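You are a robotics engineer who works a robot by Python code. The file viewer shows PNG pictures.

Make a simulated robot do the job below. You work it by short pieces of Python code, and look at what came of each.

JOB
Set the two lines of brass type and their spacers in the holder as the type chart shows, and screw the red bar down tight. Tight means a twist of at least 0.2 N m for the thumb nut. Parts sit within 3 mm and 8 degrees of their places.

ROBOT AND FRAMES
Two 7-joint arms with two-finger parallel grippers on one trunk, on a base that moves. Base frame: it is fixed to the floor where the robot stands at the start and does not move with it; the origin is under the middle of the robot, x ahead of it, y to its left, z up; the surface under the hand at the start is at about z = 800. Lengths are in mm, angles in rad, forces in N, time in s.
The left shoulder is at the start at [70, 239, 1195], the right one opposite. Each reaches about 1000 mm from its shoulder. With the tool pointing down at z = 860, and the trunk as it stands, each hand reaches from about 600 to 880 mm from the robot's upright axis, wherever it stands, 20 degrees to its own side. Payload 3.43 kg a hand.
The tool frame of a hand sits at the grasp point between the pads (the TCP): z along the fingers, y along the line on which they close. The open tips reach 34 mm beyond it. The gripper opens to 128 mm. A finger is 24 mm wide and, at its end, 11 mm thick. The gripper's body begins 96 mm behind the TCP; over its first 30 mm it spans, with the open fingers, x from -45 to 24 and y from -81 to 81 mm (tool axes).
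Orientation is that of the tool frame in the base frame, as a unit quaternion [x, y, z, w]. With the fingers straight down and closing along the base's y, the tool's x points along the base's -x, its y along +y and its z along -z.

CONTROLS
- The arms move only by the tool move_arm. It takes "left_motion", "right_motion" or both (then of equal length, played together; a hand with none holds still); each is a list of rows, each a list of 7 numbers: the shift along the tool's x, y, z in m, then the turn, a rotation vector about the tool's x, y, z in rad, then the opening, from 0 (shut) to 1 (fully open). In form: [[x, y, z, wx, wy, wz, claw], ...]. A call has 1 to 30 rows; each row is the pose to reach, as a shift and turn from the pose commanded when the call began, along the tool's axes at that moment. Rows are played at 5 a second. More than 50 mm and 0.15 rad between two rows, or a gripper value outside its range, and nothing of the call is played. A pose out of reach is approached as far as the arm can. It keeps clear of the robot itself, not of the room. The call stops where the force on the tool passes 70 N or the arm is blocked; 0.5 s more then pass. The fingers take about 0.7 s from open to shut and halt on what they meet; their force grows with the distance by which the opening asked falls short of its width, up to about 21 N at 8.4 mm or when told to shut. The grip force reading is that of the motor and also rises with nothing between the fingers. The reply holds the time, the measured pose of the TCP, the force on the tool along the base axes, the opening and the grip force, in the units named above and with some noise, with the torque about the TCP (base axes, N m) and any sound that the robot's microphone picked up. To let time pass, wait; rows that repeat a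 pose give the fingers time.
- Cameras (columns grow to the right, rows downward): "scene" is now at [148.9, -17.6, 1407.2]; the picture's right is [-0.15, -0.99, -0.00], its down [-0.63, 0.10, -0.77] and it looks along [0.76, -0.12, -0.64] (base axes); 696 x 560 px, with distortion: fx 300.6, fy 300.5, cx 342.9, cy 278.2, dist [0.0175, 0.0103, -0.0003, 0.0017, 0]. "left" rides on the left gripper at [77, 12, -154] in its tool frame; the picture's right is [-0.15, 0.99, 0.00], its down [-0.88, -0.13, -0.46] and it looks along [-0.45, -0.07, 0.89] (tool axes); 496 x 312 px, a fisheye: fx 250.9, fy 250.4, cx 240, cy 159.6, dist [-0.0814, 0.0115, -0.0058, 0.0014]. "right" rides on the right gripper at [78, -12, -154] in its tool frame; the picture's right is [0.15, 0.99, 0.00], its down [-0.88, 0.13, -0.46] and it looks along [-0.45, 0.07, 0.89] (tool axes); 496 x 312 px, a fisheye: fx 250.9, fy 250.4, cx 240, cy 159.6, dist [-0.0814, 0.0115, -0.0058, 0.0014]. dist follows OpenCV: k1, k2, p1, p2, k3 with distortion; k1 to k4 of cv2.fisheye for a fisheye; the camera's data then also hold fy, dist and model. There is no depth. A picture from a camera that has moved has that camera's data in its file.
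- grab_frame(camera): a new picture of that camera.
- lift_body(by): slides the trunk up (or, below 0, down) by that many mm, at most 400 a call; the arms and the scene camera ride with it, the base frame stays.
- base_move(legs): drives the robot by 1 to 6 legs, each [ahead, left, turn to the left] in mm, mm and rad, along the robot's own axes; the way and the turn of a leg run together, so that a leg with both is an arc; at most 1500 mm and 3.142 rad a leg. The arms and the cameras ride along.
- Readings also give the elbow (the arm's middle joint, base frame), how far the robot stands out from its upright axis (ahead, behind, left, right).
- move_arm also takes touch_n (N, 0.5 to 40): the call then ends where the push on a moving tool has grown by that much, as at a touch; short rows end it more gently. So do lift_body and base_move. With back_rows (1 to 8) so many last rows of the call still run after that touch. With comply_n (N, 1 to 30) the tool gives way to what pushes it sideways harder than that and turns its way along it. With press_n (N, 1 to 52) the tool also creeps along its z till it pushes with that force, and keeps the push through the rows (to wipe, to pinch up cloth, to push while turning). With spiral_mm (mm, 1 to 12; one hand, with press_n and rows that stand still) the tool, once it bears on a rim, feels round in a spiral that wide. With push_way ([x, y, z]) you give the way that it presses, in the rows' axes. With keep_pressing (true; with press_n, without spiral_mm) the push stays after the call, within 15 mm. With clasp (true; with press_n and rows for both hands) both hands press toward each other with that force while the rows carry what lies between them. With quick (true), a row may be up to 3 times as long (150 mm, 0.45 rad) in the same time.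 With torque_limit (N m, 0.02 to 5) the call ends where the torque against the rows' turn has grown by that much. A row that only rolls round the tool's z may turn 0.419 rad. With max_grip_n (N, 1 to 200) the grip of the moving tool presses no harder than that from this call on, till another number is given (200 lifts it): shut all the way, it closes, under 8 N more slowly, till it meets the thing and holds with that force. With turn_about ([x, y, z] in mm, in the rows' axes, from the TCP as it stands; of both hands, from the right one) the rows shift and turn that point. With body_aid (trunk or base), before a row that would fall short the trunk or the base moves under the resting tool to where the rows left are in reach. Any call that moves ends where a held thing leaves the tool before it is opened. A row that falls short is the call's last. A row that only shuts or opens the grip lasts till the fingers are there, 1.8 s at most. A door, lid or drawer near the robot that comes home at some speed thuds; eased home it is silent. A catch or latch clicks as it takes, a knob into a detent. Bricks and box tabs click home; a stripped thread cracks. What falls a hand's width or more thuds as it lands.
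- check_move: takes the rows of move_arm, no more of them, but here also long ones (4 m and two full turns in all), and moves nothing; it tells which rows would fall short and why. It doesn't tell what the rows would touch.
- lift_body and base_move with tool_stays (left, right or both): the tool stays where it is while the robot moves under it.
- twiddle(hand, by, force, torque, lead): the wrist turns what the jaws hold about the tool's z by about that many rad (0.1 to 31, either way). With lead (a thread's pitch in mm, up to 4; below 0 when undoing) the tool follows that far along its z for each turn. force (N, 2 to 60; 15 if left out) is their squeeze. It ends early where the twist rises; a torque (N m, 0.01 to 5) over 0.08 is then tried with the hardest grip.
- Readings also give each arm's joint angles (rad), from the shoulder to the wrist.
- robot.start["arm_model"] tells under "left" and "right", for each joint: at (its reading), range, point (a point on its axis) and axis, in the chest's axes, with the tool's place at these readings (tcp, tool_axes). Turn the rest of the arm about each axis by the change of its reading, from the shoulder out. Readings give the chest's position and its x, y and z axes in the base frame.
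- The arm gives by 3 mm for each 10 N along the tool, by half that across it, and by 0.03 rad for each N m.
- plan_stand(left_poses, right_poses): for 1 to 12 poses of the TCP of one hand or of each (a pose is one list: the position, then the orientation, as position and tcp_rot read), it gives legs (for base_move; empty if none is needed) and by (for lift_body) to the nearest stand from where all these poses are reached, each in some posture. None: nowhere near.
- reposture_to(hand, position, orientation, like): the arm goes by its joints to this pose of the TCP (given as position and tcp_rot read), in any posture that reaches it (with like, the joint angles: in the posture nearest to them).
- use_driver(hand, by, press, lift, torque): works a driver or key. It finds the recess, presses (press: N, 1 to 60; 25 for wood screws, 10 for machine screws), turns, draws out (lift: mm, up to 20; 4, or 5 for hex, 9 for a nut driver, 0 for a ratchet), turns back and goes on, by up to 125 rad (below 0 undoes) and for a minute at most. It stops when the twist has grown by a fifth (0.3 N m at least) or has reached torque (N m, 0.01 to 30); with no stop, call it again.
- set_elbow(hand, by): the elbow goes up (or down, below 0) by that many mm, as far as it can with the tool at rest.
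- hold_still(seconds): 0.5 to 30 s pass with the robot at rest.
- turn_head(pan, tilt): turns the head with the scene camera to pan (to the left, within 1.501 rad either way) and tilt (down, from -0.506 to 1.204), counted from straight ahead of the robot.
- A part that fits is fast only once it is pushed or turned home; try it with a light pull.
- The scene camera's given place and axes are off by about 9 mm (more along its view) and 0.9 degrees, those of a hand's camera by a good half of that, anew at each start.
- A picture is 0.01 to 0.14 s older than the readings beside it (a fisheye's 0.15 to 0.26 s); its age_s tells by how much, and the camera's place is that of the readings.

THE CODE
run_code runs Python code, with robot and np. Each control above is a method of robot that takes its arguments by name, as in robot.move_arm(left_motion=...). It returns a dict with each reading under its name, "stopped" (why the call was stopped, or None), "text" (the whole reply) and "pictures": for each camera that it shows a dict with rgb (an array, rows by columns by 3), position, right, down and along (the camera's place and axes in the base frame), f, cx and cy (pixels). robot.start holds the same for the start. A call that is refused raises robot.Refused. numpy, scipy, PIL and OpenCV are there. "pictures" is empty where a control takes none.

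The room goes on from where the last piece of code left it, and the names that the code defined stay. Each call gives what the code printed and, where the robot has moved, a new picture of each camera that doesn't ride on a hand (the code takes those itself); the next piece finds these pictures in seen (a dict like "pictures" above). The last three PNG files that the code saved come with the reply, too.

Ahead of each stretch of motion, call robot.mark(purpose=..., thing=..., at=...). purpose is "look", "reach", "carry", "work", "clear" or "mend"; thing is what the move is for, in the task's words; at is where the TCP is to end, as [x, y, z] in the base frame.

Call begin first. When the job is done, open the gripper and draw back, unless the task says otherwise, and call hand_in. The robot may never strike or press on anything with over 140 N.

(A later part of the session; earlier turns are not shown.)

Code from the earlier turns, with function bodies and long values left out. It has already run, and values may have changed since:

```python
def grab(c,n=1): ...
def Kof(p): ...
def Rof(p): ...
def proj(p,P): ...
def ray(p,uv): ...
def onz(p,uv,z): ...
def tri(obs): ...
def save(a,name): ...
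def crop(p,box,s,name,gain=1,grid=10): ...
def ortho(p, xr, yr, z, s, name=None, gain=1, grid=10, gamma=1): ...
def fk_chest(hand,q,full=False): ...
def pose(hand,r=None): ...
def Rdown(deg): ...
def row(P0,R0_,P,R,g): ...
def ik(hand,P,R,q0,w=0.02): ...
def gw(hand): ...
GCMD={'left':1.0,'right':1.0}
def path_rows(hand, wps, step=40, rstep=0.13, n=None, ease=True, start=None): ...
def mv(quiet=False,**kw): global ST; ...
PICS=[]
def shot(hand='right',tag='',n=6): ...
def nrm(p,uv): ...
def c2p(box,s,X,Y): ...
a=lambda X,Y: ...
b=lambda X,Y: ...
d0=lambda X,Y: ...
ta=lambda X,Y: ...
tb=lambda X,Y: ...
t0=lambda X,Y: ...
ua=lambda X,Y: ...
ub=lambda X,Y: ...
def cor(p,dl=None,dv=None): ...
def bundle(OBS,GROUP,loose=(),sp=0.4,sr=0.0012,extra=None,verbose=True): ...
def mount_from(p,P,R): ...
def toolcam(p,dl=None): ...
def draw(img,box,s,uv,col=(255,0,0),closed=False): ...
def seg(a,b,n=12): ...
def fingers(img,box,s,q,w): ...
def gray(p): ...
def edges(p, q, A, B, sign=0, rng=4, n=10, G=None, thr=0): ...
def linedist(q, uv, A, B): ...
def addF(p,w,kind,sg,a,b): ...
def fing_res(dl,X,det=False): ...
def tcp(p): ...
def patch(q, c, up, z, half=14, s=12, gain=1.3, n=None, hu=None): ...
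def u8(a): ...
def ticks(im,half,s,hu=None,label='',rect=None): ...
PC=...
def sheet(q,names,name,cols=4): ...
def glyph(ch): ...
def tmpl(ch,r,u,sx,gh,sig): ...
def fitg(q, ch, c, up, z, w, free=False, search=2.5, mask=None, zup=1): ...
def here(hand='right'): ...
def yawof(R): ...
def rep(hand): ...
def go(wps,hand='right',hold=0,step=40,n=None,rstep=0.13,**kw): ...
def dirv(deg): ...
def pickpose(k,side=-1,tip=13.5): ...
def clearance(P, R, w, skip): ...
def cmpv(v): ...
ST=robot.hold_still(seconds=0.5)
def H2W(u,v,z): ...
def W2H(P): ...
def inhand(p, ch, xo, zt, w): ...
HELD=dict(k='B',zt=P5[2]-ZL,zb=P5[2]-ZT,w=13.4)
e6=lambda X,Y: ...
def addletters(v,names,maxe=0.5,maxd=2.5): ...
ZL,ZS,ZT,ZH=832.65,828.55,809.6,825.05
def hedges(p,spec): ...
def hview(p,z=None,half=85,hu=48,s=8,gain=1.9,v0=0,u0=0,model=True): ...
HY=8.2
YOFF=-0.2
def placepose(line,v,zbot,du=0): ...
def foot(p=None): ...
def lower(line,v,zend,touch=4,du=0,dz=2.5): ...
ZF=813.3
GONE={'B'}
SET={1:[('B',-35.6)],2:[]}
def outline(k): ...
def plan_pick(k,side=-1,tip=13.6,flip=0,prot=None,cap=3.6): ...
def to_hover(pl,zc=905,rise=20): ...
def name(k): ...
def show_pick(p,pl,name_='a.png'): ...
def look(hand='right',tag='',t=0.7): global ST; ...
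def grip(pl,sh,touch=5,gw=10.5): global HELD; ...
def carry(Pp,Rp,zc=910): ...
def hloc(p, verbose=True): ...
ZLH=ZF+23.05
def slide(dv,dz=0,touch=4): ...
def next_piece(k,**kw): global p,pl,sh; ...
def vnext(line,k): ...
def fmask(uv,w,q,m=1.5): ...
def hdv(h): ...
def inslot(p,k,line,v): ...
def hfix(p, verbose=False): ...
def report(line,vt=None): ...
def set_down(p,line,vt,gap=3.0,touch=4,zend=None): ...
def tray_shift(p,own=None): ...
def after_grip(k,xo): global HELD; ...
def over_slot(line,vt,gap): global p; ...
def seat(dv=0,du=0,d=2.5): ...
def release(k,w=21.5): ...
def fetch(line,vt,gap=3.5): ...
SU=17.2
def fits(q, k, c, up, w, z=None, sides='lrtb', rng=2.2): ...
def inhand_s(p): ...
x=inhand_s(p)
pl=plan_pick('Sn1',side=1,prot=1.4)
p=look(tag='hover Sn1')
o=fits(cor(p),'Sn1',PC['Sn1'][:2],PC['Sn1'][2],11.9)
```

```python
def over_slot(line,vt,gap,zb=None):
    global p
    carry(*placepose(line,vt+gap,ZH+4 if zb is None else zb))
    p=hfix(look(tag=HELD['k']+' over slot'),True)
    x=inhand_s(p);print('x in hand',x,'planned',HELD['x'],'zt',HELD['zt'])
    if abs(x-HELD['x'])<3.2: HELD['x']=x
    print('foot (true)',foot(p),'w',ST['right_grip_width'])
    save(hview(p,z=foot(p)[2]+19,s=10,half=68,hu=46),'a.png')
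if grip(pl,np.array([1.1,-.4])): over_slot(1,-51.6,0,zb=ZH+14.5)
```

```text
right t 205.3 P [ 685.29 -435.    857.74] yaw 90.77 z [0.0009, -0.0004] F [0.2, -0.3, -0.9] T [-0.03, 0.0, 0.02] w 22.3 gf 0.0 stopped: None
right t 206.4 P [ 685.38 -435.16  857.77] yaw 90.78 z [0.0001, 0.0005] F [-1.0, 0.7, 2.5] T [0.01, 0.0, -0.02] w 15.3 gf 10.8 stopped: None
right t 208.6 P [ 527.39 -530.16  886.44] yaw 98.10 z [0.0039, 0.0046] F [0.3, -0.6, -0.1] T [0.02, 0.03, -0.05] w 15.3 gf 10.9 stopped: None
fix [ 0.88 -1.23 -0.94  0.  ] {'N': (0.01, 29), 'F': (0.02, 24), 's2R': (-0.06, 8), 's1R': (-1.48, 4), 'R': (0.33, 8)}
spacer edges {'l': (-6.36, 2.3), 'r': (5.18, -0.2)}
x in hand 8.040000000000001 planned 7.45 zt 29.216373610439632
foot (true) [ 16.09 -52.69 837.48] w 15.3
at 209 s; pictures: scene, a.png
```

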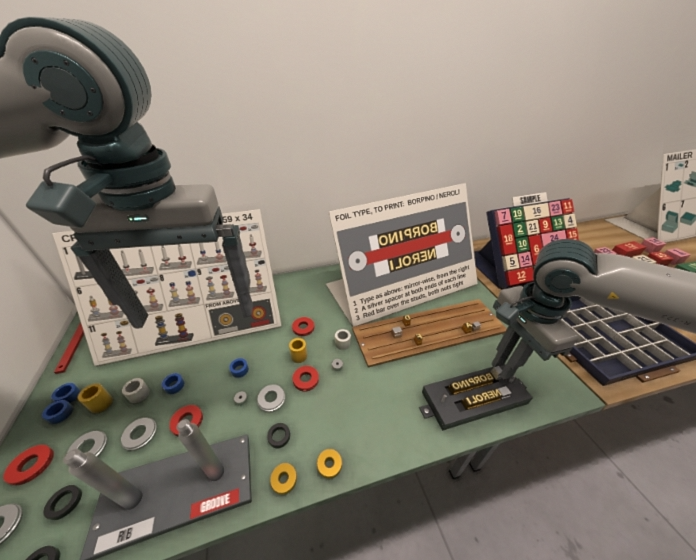

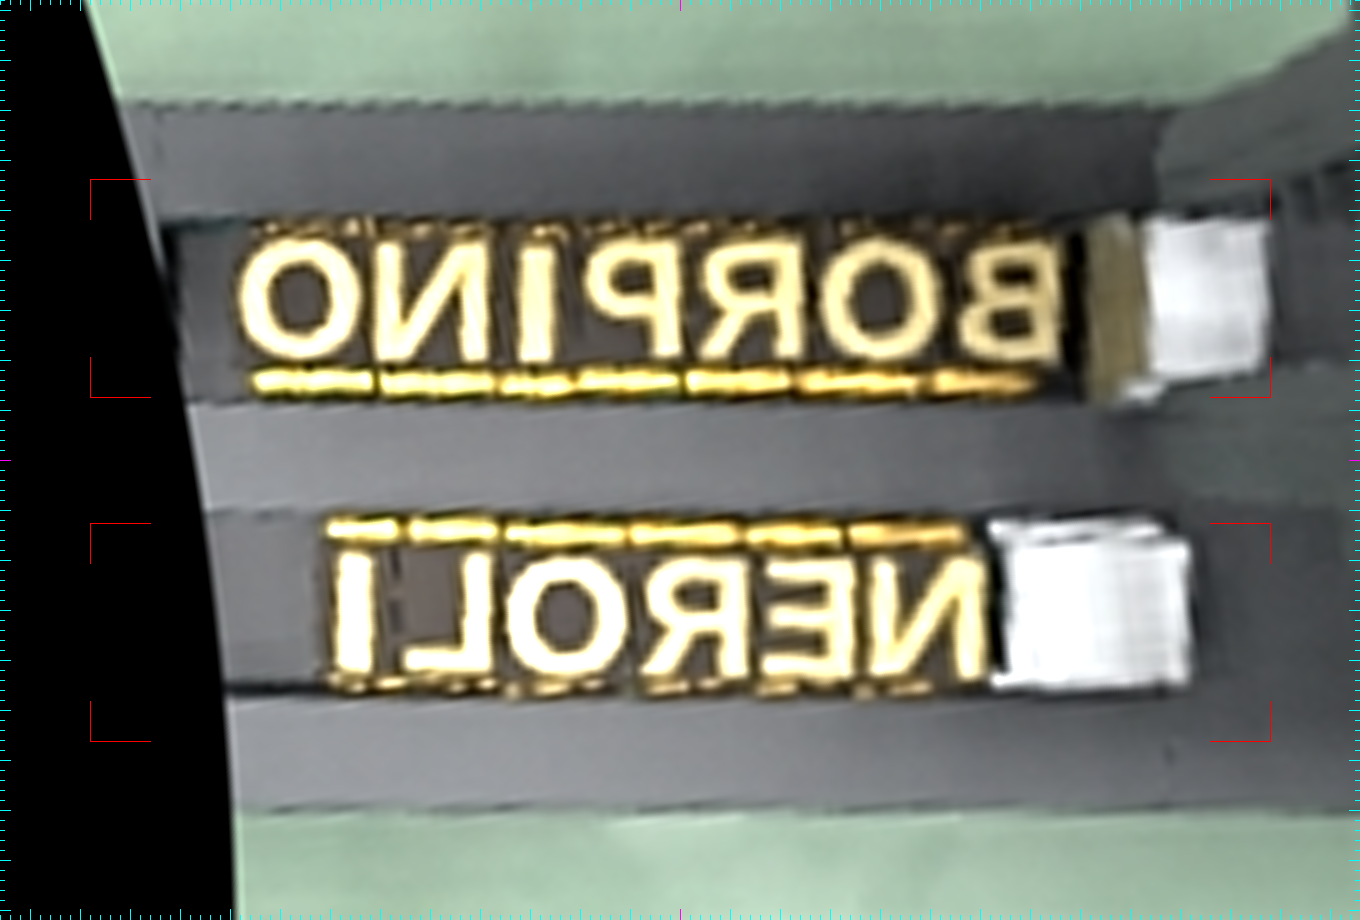

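```python
HSKIP={'s2R','s1R'}
def lfix(p,verbose=True):
    # shifts the camera along the slot so that the set letters lie where they were measured
    D=[];tq=toolcam(p);w=p['st'][p['hand']+'_grip_width']
    for line in (1,2):
        for k,v in SET[line]:
            if k[0]=='S': continue
            uv=proj(cor(p),[H2W(SU if line==1 else -SU,v,ZLH)])
            if uv[0,1]<14 or not fmask(uv,w,tq,7)[0]: continue
            x,e=inslot(p,k,line,v)
            if e<.5: D.append((k,round(float(x[1]-v),2),round(float(x[0]),1)))
    d=float(np.median([x[1] for x in D])) if D else 0
    if verbose: print('letters',D,d)
    p=dict(p);p['position']=p['position']-d*dirv(HY+90);return p
p=lfix(hfix(PICS[-1],True));print(foot(p))
```

```text
fix [ 0.95 -0.6  -0.56  0.11] {'N': (-0.01, 29), 'F': (-0.02, 23), 'R': (-0.0, 8)}
letters [('B', 0.12, 17.5), ('Ob', 0.19, 17.6), ('R2', 0.08, 17.6), ('P', 0.17, 17.7), ('I1', 0.2, 17.2), ('N1', 0.28, 17.5), ('Oa', 0.2, 17.8), ('N2', -0.01, -17.6), ('E', 0.01, -17.8), ('R1', -0.18, -17.7), ('Oc', -0.13, -17.6), ('L', 0.0, -17.2), ('I2', 0.08, -17.2)] 0.08
[ 16.15 -52.14 837.86]
at 209 s; pictures: none, as the robot has not moved
```

```python
def to_foot(p,pts,touch=3.5):
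    f=foot(p);P0,R0_=tcp(p);g=GCMD['right']
    rows=[row(P0,R0_,P0+(u-f[0])*dirv(HY)+(v-f[1])*dirv(HY+90)+[0,0,z-f[2]],R0_,g) for u,v,z in pts]
    mv(right_motion=rows,touch_n=touch)
def check(tag=''):
    p=lfix(hfix(look(tag=HELD['k']+tag),True));x=inhand_s(p);print('x',round(x,2),'foot',foot(p),'F',ST['right_wrist_force'])
    save(hview(p,z=ZLH-2,s=10,half=68,hu=40),'a.png');return p
to_foot(p,[(17.1,-51.9,835.5),(17.1,-51.9,832),(17.1,-51.8,829),(17.1,-51.7,826.8)])
p=check(' rim')
```

```text
right t 210.9 P [ 530.02 -529.73  875.02] yaw 98.05 z [0.0038, 0.0036] F [-0.6, 0.7, 0.3] T [-0.01, -0.02, 0.02] w 15.3 gf 10.4 stopped: None
fix [-0.12  0.07 -0.54  0.06] {'N': (0.0, 29), 'F': (-0.0, 23), 'R': (0.08, 7)}
letters [('B', 0.25, 17.6), ('Ob', 0.2, 17.7), ('R2', 0.16, 17.6), ('P', 0.22, 17.7), ('I1', 0.23, 17.2), ('N1', 0.3, 17.5), ('Oa', 0.21, 17.8), ('N2', 0.05, -17.7), ('E', 0.09, -17.7), ('R1', -0.09, -17.7), ('Oc', -0.04, -17.6), ('L', 0.1, -17.1), ('I2', 0.14, -17.2)] 0.16
spacer edges {'l': (-5.87, 1.5), 'r': (5.86, 0.5)}
x 8.05 foot [ 17.73 -51.42 826.33] F [-0.2, 0.2, -0.7]
at 212 s; pictures: scene, a.png
```

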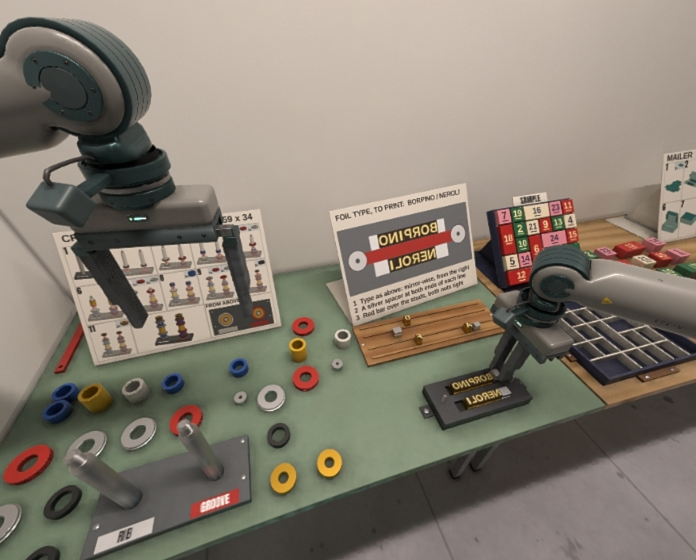

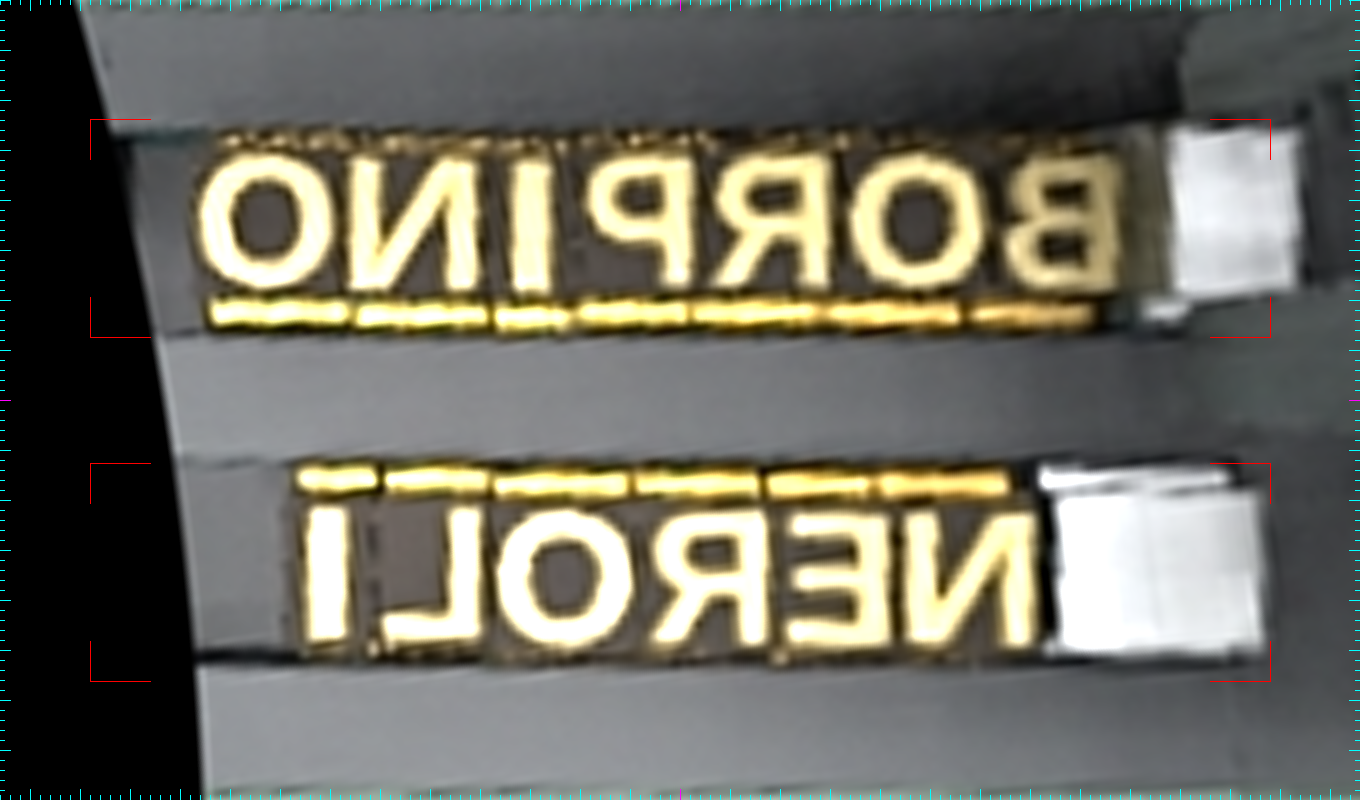

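```python
to_foot(p,[(17.2,-51.5,826),(17.2,-51.5,824),(17.2,-51.5,821),(17.2,-51.7,818),(17.2,-52.2,815.5),(17.2,-53,813.8),(17.2,-53,813.8)],touch=4)
p=check(' down')
```

```text
right t 213.3 P [ 530.04 -531.74  862.24] yaw 98.06 z [0.0045, 0.0022] F [0.5, 0.2, -0.4] T [-0.01, -0.03, 0.01] w 15.3 gf 11.5 stopped: None
fix [-0.47  0.62  0.1   0.12] {'N': (0.04, 28), 'F': (-0.03, 22), 'R': (0.02, 7)}
letters [('Ob', 0.24, 17.7), ('R2', 0.15, 17.7), ('P', 0.17, 17.6), ('I1', 0.25, 17.2), ('N1', 0.29, 17.5), ('N2', 0.01, -17.6), ('E', 0.1, -17.7), ('R1', -0.09, -17.7), ('Oc', -0.06, -17.6), ('L', 0.08, -17.1)] 0.125
spacer edges {'l': (-5.87, 1.8), 'r': (5.86, 1.0)}
x 8.05 foot [ 17.15 -52.91 814.21] F [1.0, 0.8, -0.2]
at 214 s; pictures: scene, a.png
```

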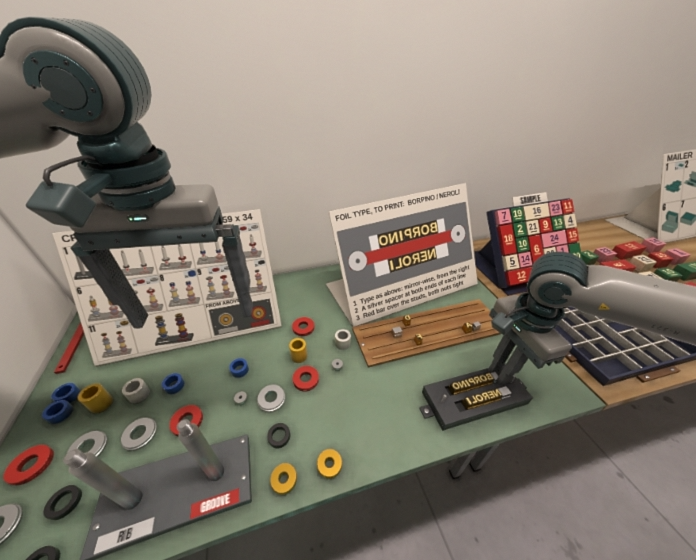

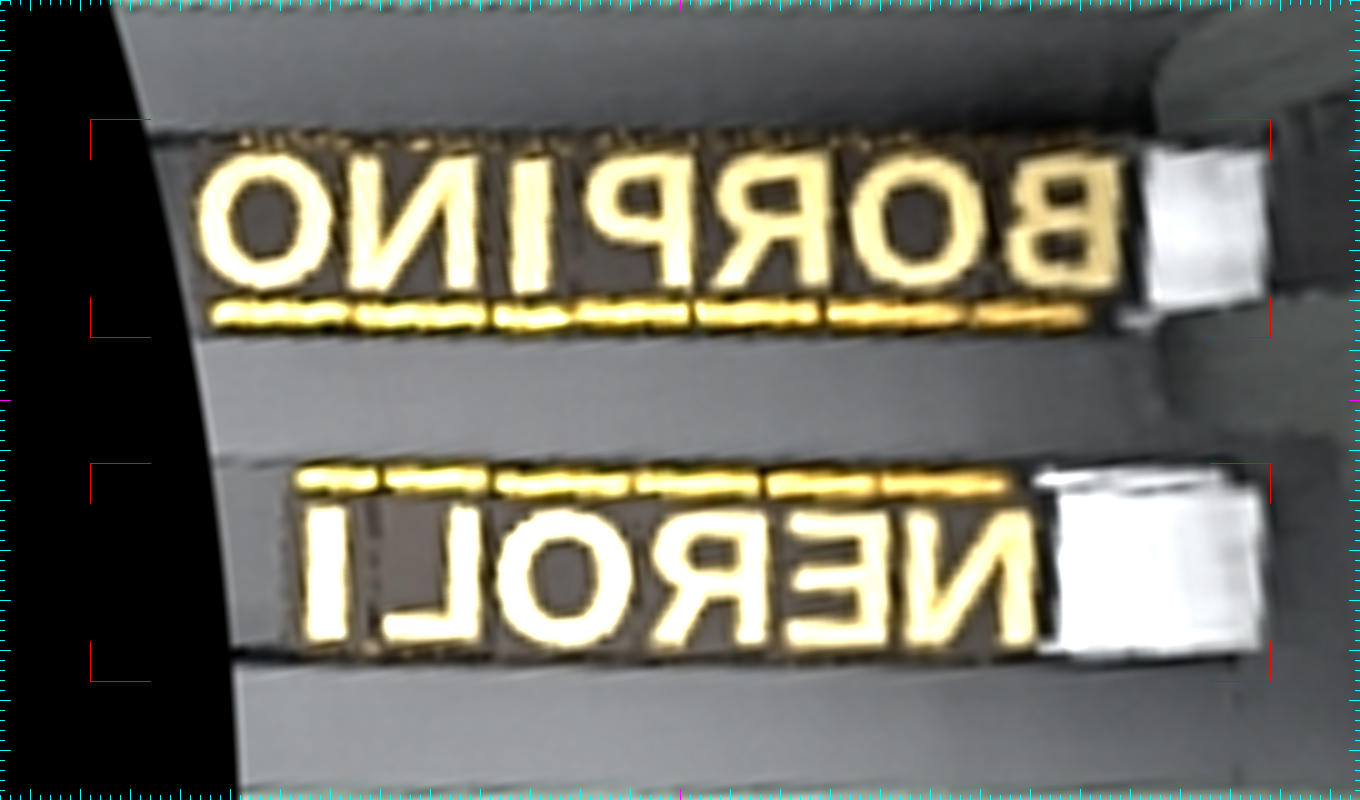

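```python
release('Sn1')
pl=plan_pick('Sw1',side=-1,prot=1.4);print(pl['cl']);to_hover(pl,rise=24)
p=look(tag='hover Sw1 again');rep('right');o=fits(cor(p),'Sw1',PC['Sw1'][:2],PC['Sw1'][2],20.4,rng=3);print(o,tray_shift(p));show_pick(p,pl)
```

```text
[3.6, 3.6]
right t 217.1 P [ 683.95 -352.38  874.56] yaw 98.09 z [0.0004, -0.002] F [0.2, -0.5, 0.0] T [0.01, -0.03, 0.0] w 22.4 gf 0.0 stopped: None
right t 217.8 P [ 684.32 -351.66  874.03] yaw 98.03 z [0.002, -0.0011] F [0.5, -0.4, -1.0] T [0.0, 0.02, 0.03] w 22.4 gf 0.0 stopped: None
{'l': (-9.84, -0.7), 'r': (10.49, 0.7), 't': (8.95, -0.8), 'b': (-7.32, -4.9)} []
at 218 s; pictures: scene, a.png
```

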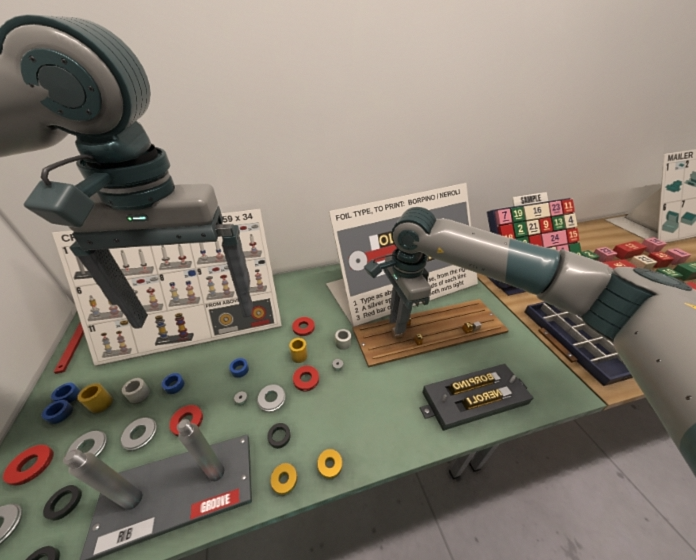

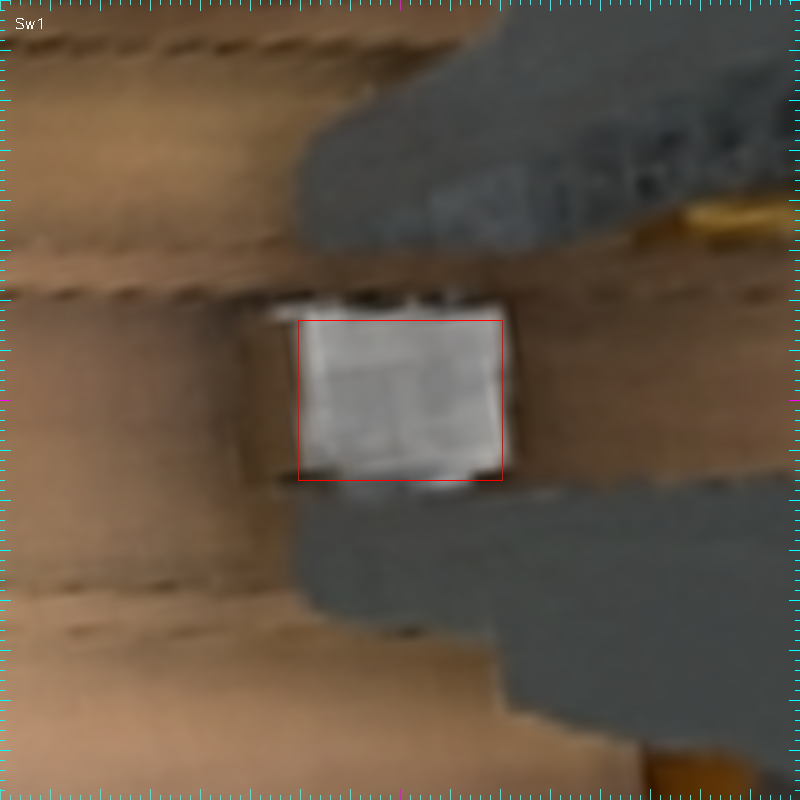

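```python
if grip(pl,np.array([1.1,-.17])): over_slot(2,49.7,4.5)
p=lfix(p);print(foot(p))
```

```text
right t 219.1 P [ 682.84 -352.07  858.19] yaw 98.67 z [0.0013, -0.0022] F [0.0, 1.1, -0.2] T [-0.01, 0.0, -0.01] w 22.4 gf 0.1 stopped: None
right t 219.7 P [ 682.93 -352.04  858.36] yaw 98.67 z [0.0005, -0.002] F [-0.1, -0.3, -0.6] T [-0.01, -0.02, 0.02] w 15.4 gf 10.7 stopped: None
right t 222.2 P [ 478.1  -419.17  876.51] yaw 98.14 z [-0.0048, 0.0011] F [-0.2, -1.2, -0.8] T [-0.02, 0.02, 0.03] w 15.4 gf 11.3 stopped: None
fix [ 0.26 -0.06 -0.01  0.11] {'N': (-0.08, 9), 'F': (0.01, 14), 's1L': (0.02, 8)}
spacer edges {'l': (-9.36, 0.2), 'r': (10.84, -0.2)}
x in hand -3.9400000000000013 planned -3.200000000000001 zt 29.810982448793084
foot (true) [-17.92  53.14 827.94] w 15.4
letters [] 0
[-17.92  53.14 827.94]
at 223 s; pictures: scene, a.png
```

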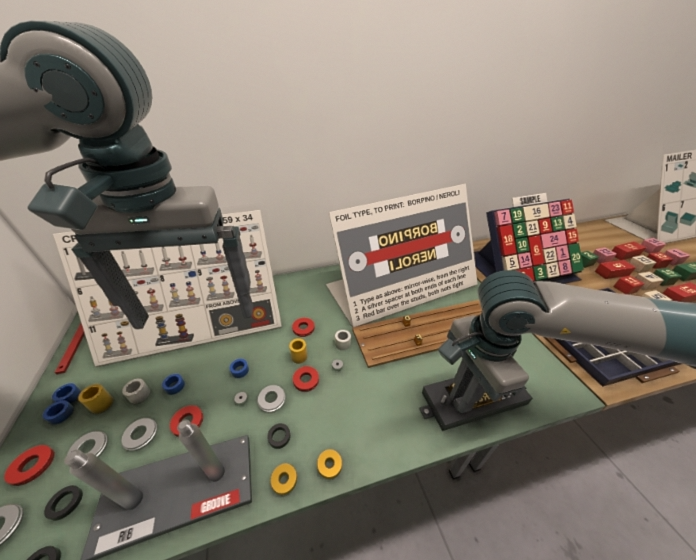

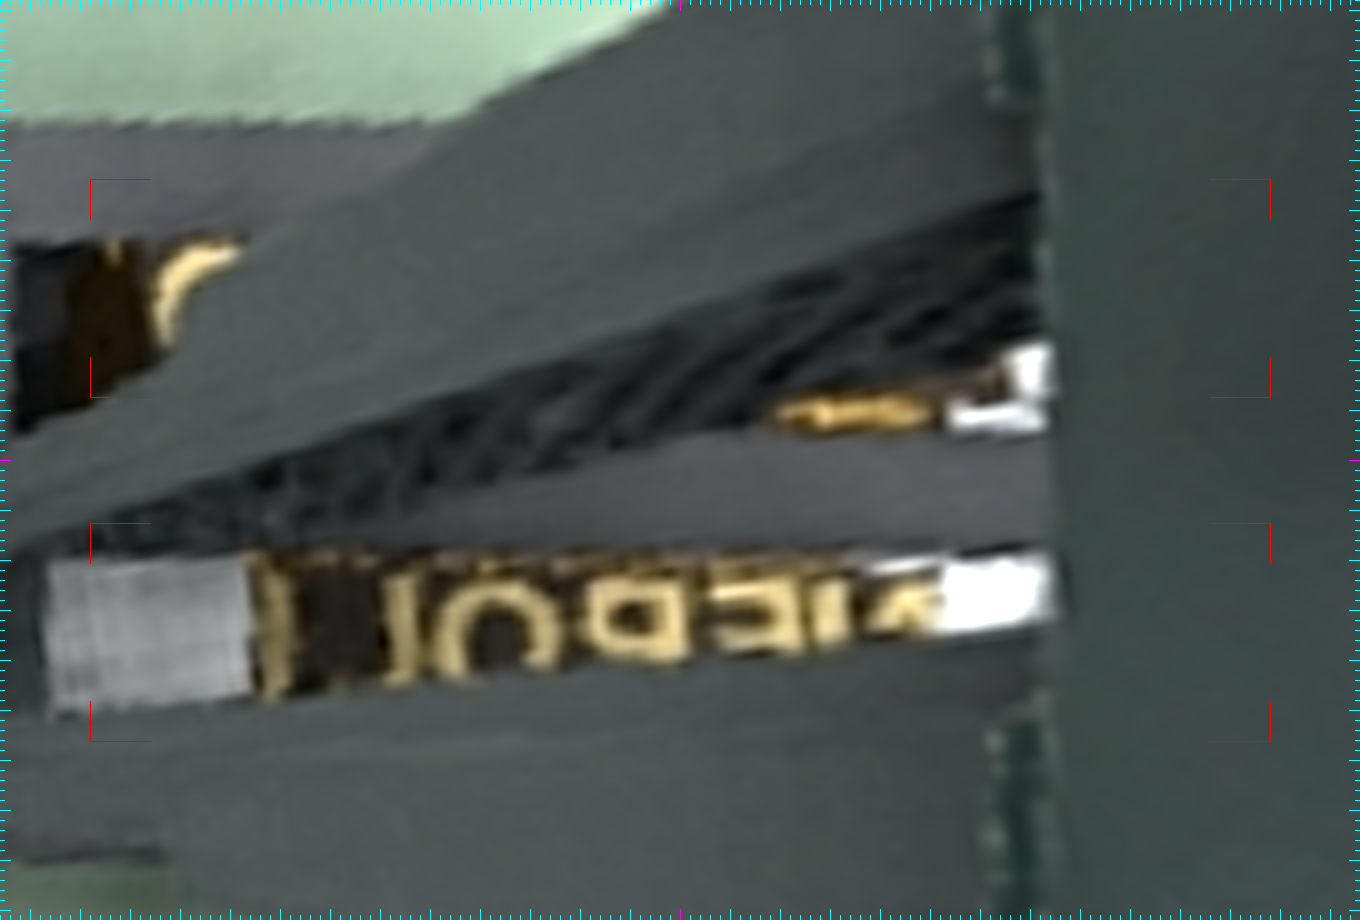

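```python
def check(tag='',line=None):
    p=hfix(look(tag=HELD['k']+tag),True);x=inhand_s(p);print('x',round(x,2),'foot',foot(p),'F',ST['right_wrist_force'])
    if line:
        for k,v in SET[line][-5:]: print('  ',k,inslot(p,k,line,v-1.5),'was',v)
    save(hview(p,z=ZLH-2,s=10,half=68,hu=40),'a.png');return p
to_foot(p,[(-17.3,51.8,827),(-17.25,50,826.6),(-17.25,48.6,826.6),(-17.25,47.4,826.6),(-17.25,47.4,826.6)])
p=check(' pushed',2)
```

```text
right t 224.0 P [ 478.62 -424.81  877.06] yaw 98.22 z [-0.0042, 0.0033] F [-0.1, 2.5, -0.8] T [0.05, 0.0, 0.03] w 15.4 gf 10.9 stopped: None
fix [ 1.5   0.01 -0.23  0.03] {'N': (-0.02, 10), 'F': (0.02, 15), 's2L': (-0.0, 7), 's1L': (-0.03, 9)}
spacer edges {'l': (-10.12, -0.9), 'r': (10.38, 0.4)}
x -4.07 foot [-16.92  47.86 828.12] F [-1.1, 0.4, -0.4]
   E (array([-17.42, -16.61,  -0.12]), 0.3) was -15.4
   R1 (array([-17.23,  -3.4 ,  -2.65]), 0.37) was -2
   Oc (array([-17.66,  10.14,   5.31]), 0.31) was 11.8
   L (array([-16.54,  23.15,  -5.36]), 0.31) was 24.6
   I2 (array([-18.69,  35.88, -19.46]), 0.86) was 35.1
at 225 s; pictures: scene, a.png
```

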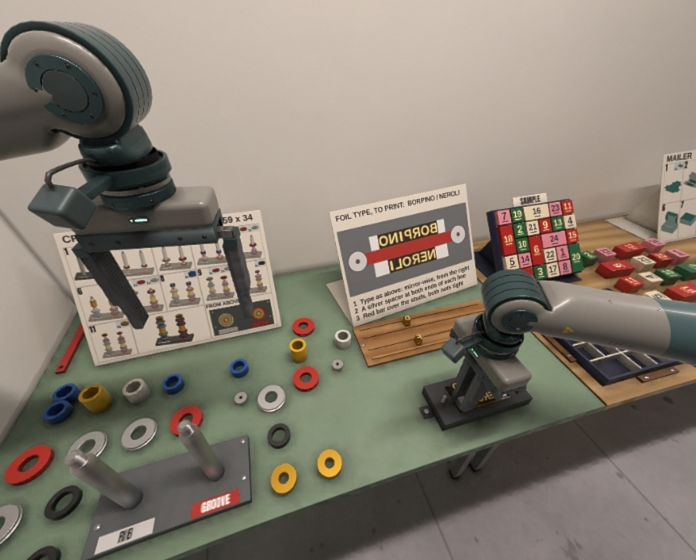

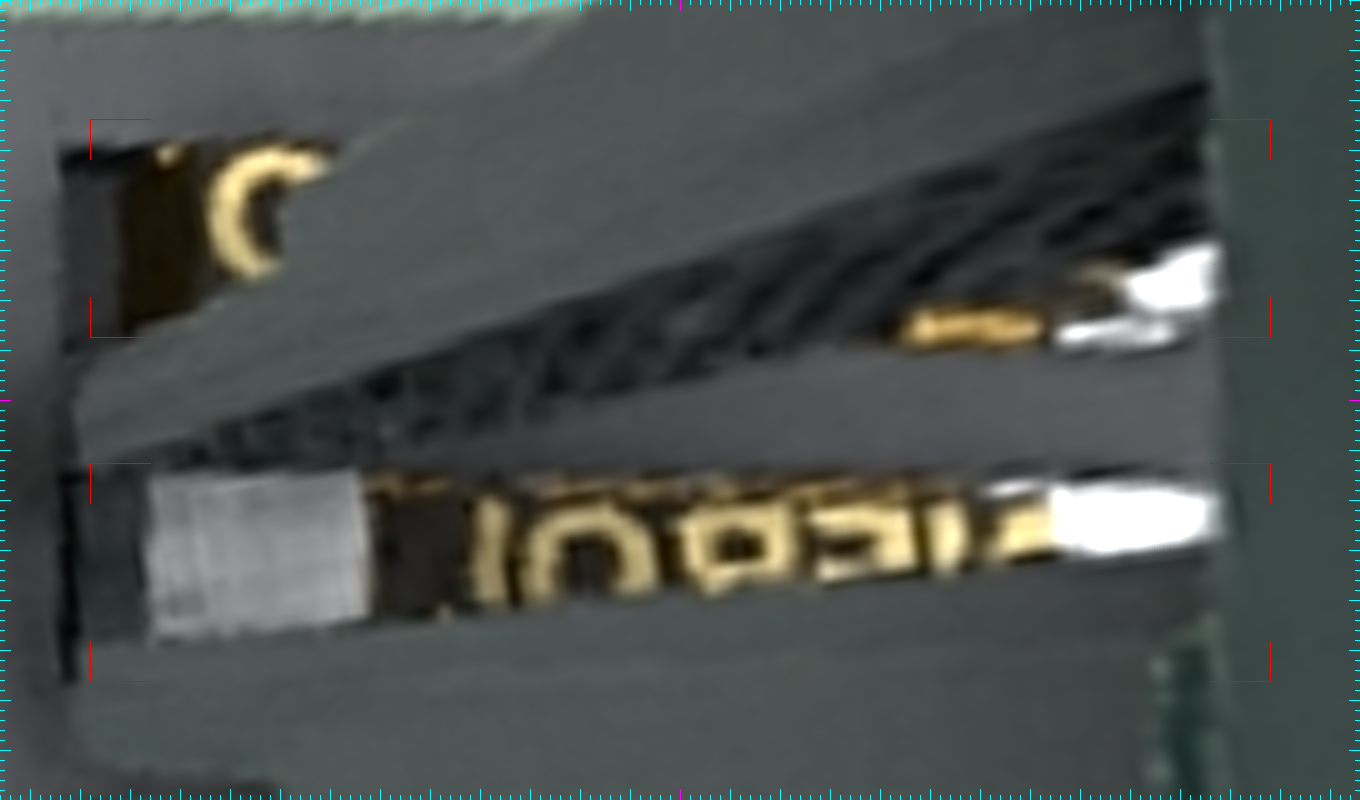

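```python
to_foot(p,[(-17.2,47.4,827),(-17.2,47.3,825),(-17.2,47.3,822.5),(-17.2,47.3,819.5),(-17.2,47.4,816.5),(-17.2,47.5,813.6),(-17.2,47.5,813.6)],touch=5)
p=check(' down',2)
```

```text
right t 226.3 P [ 480.03 -424.68  863.83] yaw 98.19 z [0.002, 0.0029] F [2.2, 1.0, -1.1] T [0.08, -0.04, 0.0] w 15.4 gf 10.6 stopped: None
fix [ 0.06 -0.58 -0.06  0.26] {'N': (-0.04, 9), 'F': (0.01, 15), 's2L': (-0.47, 3), 's1L': (0.11, 9)}
spacer edges {'l': (-10.12, -0.7), 'r': (10.29, -0.0)}
x -4.03 foot [-17.14  47.41 813.84] F [1.1, 1.0, -0.4]
   E (array([-17.18, -17.83,   5.27]), 0.35) was -15.4
   R1 (array([-17.17,  -3.58,  -2.71]), 0.28) was -2
   Oc (array([-17.61,  10.02,   1.04]), 0.24) was 11.8
   L (array([-16.98,  22.54,   0.64]), 0.26) was 24.6
   I2 (array([-17.17,  33.18,  -1.01]), 0.24) was 35.1
at 227 s; pictures: scene, a.png
```

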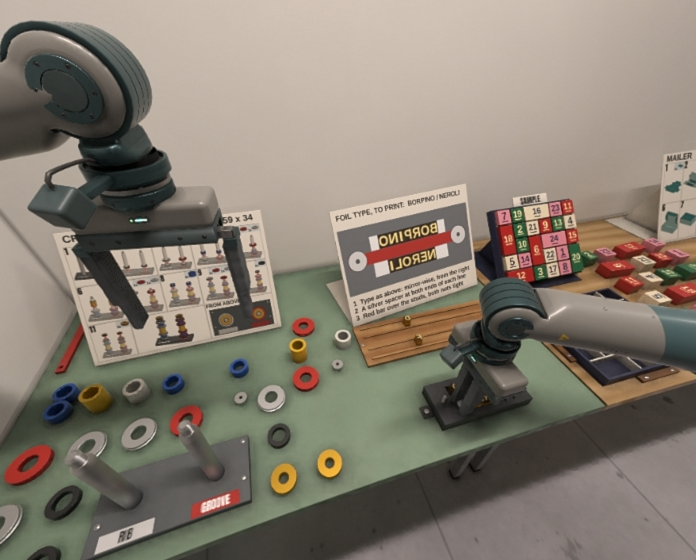

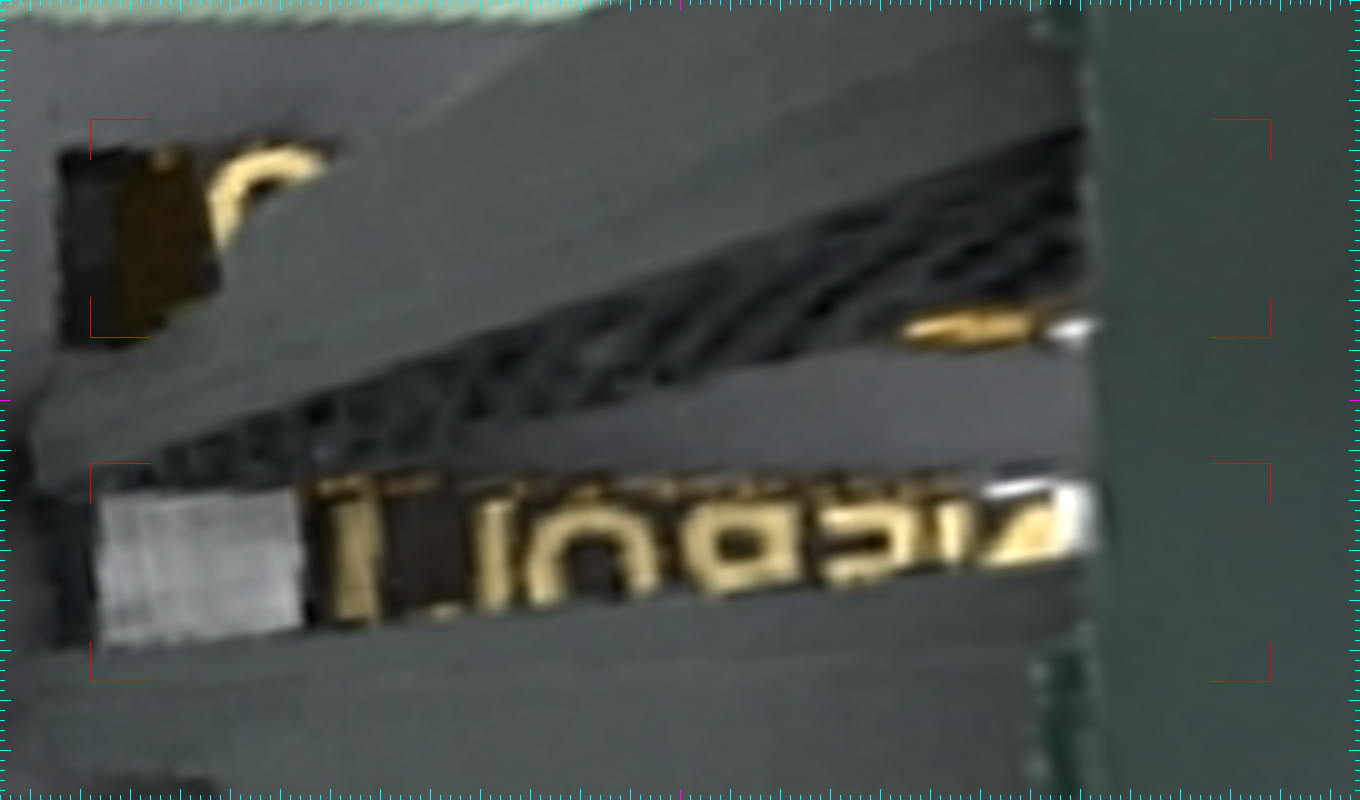

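```python
SET[2]=[('N2',-30.4),('E',-17.3),('R1',-3.9),('Oc',10.0),('L',22.6),('I2',33.2)]
release('Sw1')
c=np.array(PC['Sn2'][:2]);R=Rdown(101.5);P=np.r_[c,ZT+13.3+34]-3.0*dirv(101.5)
pl=dict(k='Sn2',P=P,R=R,open=19.4,shift=0,cl=None,xo=3.0,flip=0)
to_hover(pl,rise=24)
p=look(tag='hover Sn2');rep('right');o=fits(cor(p),'Sn2',PC['Sn2'][:2],PC['Sn2'][2],11.9,rng=3);print(o);show_pick(p,pl)
```

```text
right t 230.7 P [ 676.86 -561.07  876.02] yaw 101.36 z [-0.0038, 0.0038] F [-0.7, 0.4, -0.6] T [-0.01, -0.03, -0.04] w 19.4 gf 0.1 stopped: None
right t 231.4 P [ 677.09 -560.85  876.52] yaw 101.36 z [-0.0035, 0.004] F [-0.3, 0.3, 0.4] T [0.04, 0.03, 0.0] w 19.4 gf 0.0 stopped: None
{'l': (-4.33, 1.5), 'r': (7.86, 1.3), 't': (7.01, -2.3), 'b': (-8.75, 1.0)}
at 231 s; pictures: scene, a.png
```

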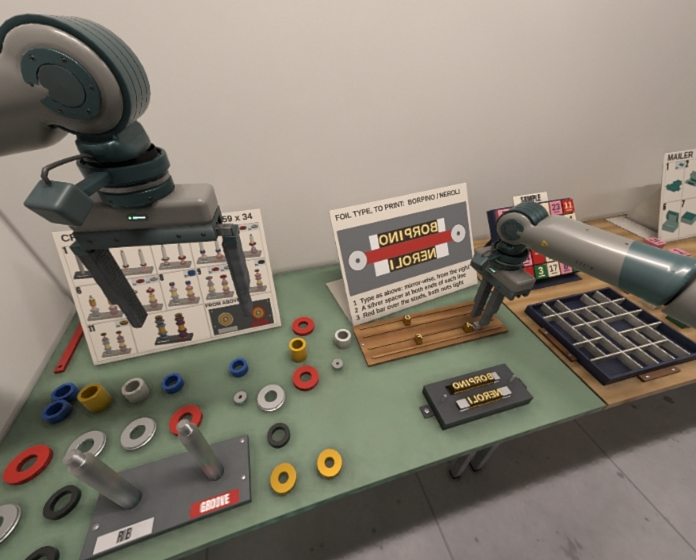

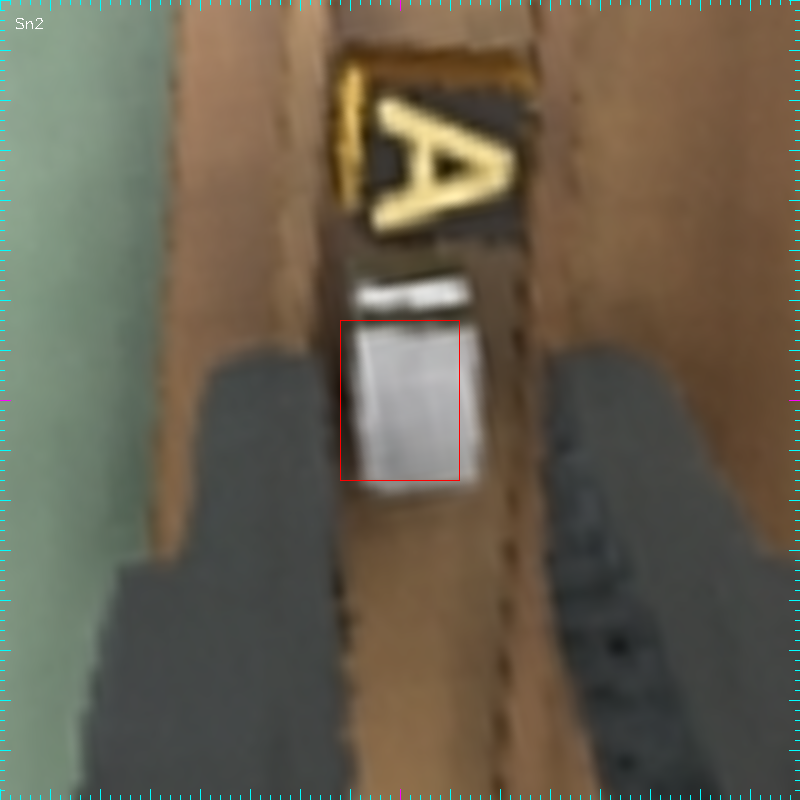

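```python
sh=np.array([1.9,-.5]);pl['R']=Rdown(102.3)
grip(pl,sh,gw=7);GONE.discard('Sn2')
assert 10<ST['right_grip_width']<13
P,R=here();d=-dirv(98.3);robot.mark(purpose='work',thing='silver spacer (narrow), slid clear of the spare A',at=(P+12*d).tolist())
g=GCMD['right']
mv(right_motion=[row(P,R,P+2*d+[0,0,1.2],R,g),row(P,R,P+7*d+[0,0,1.2],R,g),row(P,R,P+12.5*d+[0,0,.3],R,g)],touch_n=5)
PC['Sn2'][:3]=[*(np.array(PC['Sn2'][:2])+12*d[:2]),102.3]
release('Sn2',19)
pl=plan_pick('Sn2',side=-1,prot=1.5,flip=180);print(pl['cl'],pl['open'],pl['shift'],yawof(pl['R']))
P,R=here();Pp=pl['P']+pl['R'][:,1]*pl['shift']+[0,0,18]
robot.mark(purpose='reach',thing='silver spacer (narrow)',at=pl['P'].tolist())
go([(P+[0,0,17],R,19/128),((P+Pp)/2*[1,1,0]+[0,0,880],Rdown(57),22.4/128),(Pp,pl['R'],22.4/128)],step=20)
p=look(tag='hover Sn2 b');rep('right');o=fits(cor(p),'Sn2',PC['Sn2'][:2],PC['Sn2'][2]+180,11.9,rng=3);print(o);show_pick(p,pl)
```

```text
right t 232.8 P [ 676.68 -564.76  855.85] yaw 102.24 z [0.0034, -0.0021] F [-0.7, 0.1, -0.2] T [-0.03, 0.02, -0.01] w 19.4 gf 0.1 stopped: None
right t 233.5 P [ 676.27 -564.13  855.29] yaw 102.20 z [0.0016, 0.0008] F [-0.2, 0.0, 0.2] T [0.01, -0.01, -0.02] w 11.3 gf 9.6 stopped: None
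right t 234.6 P [ 677.66 -574.91  855.01] yaw 102.26 z [-0.0015, 0.0021] F [-0.4, -1.4, 0.0] T [0.0, 0.02, 0.01] w 11.3 gf 9.6 stopped: None
[3.6, 3.6] 23.199999999999974 0.0 12.299999999999985
right t 238.4 P [ 681.62 -570.91  874.88] yaw 12.42 z [-0.0035, -0.0008] F [0.3, -0.6, -1.4] T [0.0, 0.0, -0.01] w 21.8 gf 0.1 stopped: None
right t 239.1 P [ 681.57 -571.07  874.93] yaw 12.49 z [-0.0027, -0.0012] F [1.0, 0.5, -0.1] T [0.0, -0.03, -0.02] w 21.8 gf 0.1 stopped: None
{'l': (-5.21, -0.8), 'r': (6.43, 0.4), 't': (7.91, -4.9), 'b': (-9.47, -0.5)}
at 239 s; pictures: scene, a.png
```

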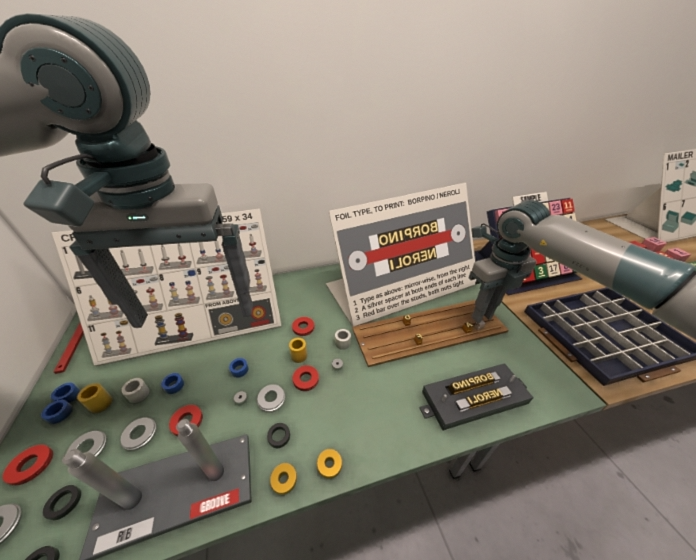

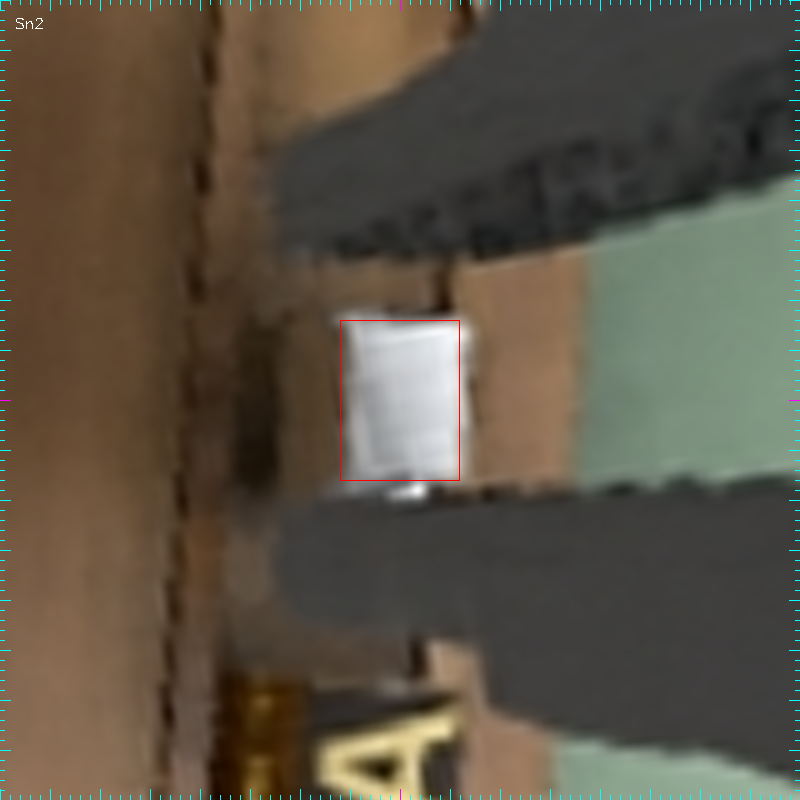

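```python
pl=plan_pick('Sn2',side=-1,prot=1.0,flip=180)
if grip(pl,np.array([-.6,0])): over_slot(1,55.2,0,zb=ZH+14.5)
print([(k,inslot(p,k,1,v)) for k,v in SET[1][-4:]])
```

```text
right t 240.5 P [ 684.26 -569.66  857.56] yaw 12.46 z [-0.0027, -0.0021] F [-0.5, -0.4, 0.2] T [-0.01, 0.0, -0.01] w 21.8 gf 0.1 stopped: None
right t 241.4 P [ 683.32 -569.03  856.98] yaw 11.94 z [0.0045, -0.0003] F [0.6, 0.6, 1.2] T [-0.02, 0.0, 0.01] w 15.4 gf 12.2 stopped: None
right t 244.6 P [ 513.51 -409.18  888.89] yaw 98.50 z [-0.0047, 0.0014] F [0.5, 0.4, 0.6] T [-0.01, 0.01, 0.03] w 15.4 gf 12.9 stopped: None
fix [ 0.02 -0.31  0.35  0.22] {'N': (0.01, 23), 'F': (-0.02, 10), 's2L': (-0.3, 8), 's1L': (0.41, 6)}
spacer edges {'l': (-6.12, 1.1), 'r': (6.04, 12.1)}
x in hand -7.01 planned -7.05 zt 28.427486678345986
foot (true) [ 18.52  54.92 842.08] w 15.4
[('P', (array([17.7 ,  4.36, -2.08]), 0.33)), ('I1', (array([16.9 , 14.68, -0.12]), 0.17)), ('N1', (array([17.37, 26.25,  5.29]), 0.36)), ('Oa', (array([16.24, 44.46, 75.4 ]), 0.94))]
at 245 s; pictures: scene, a.png
```

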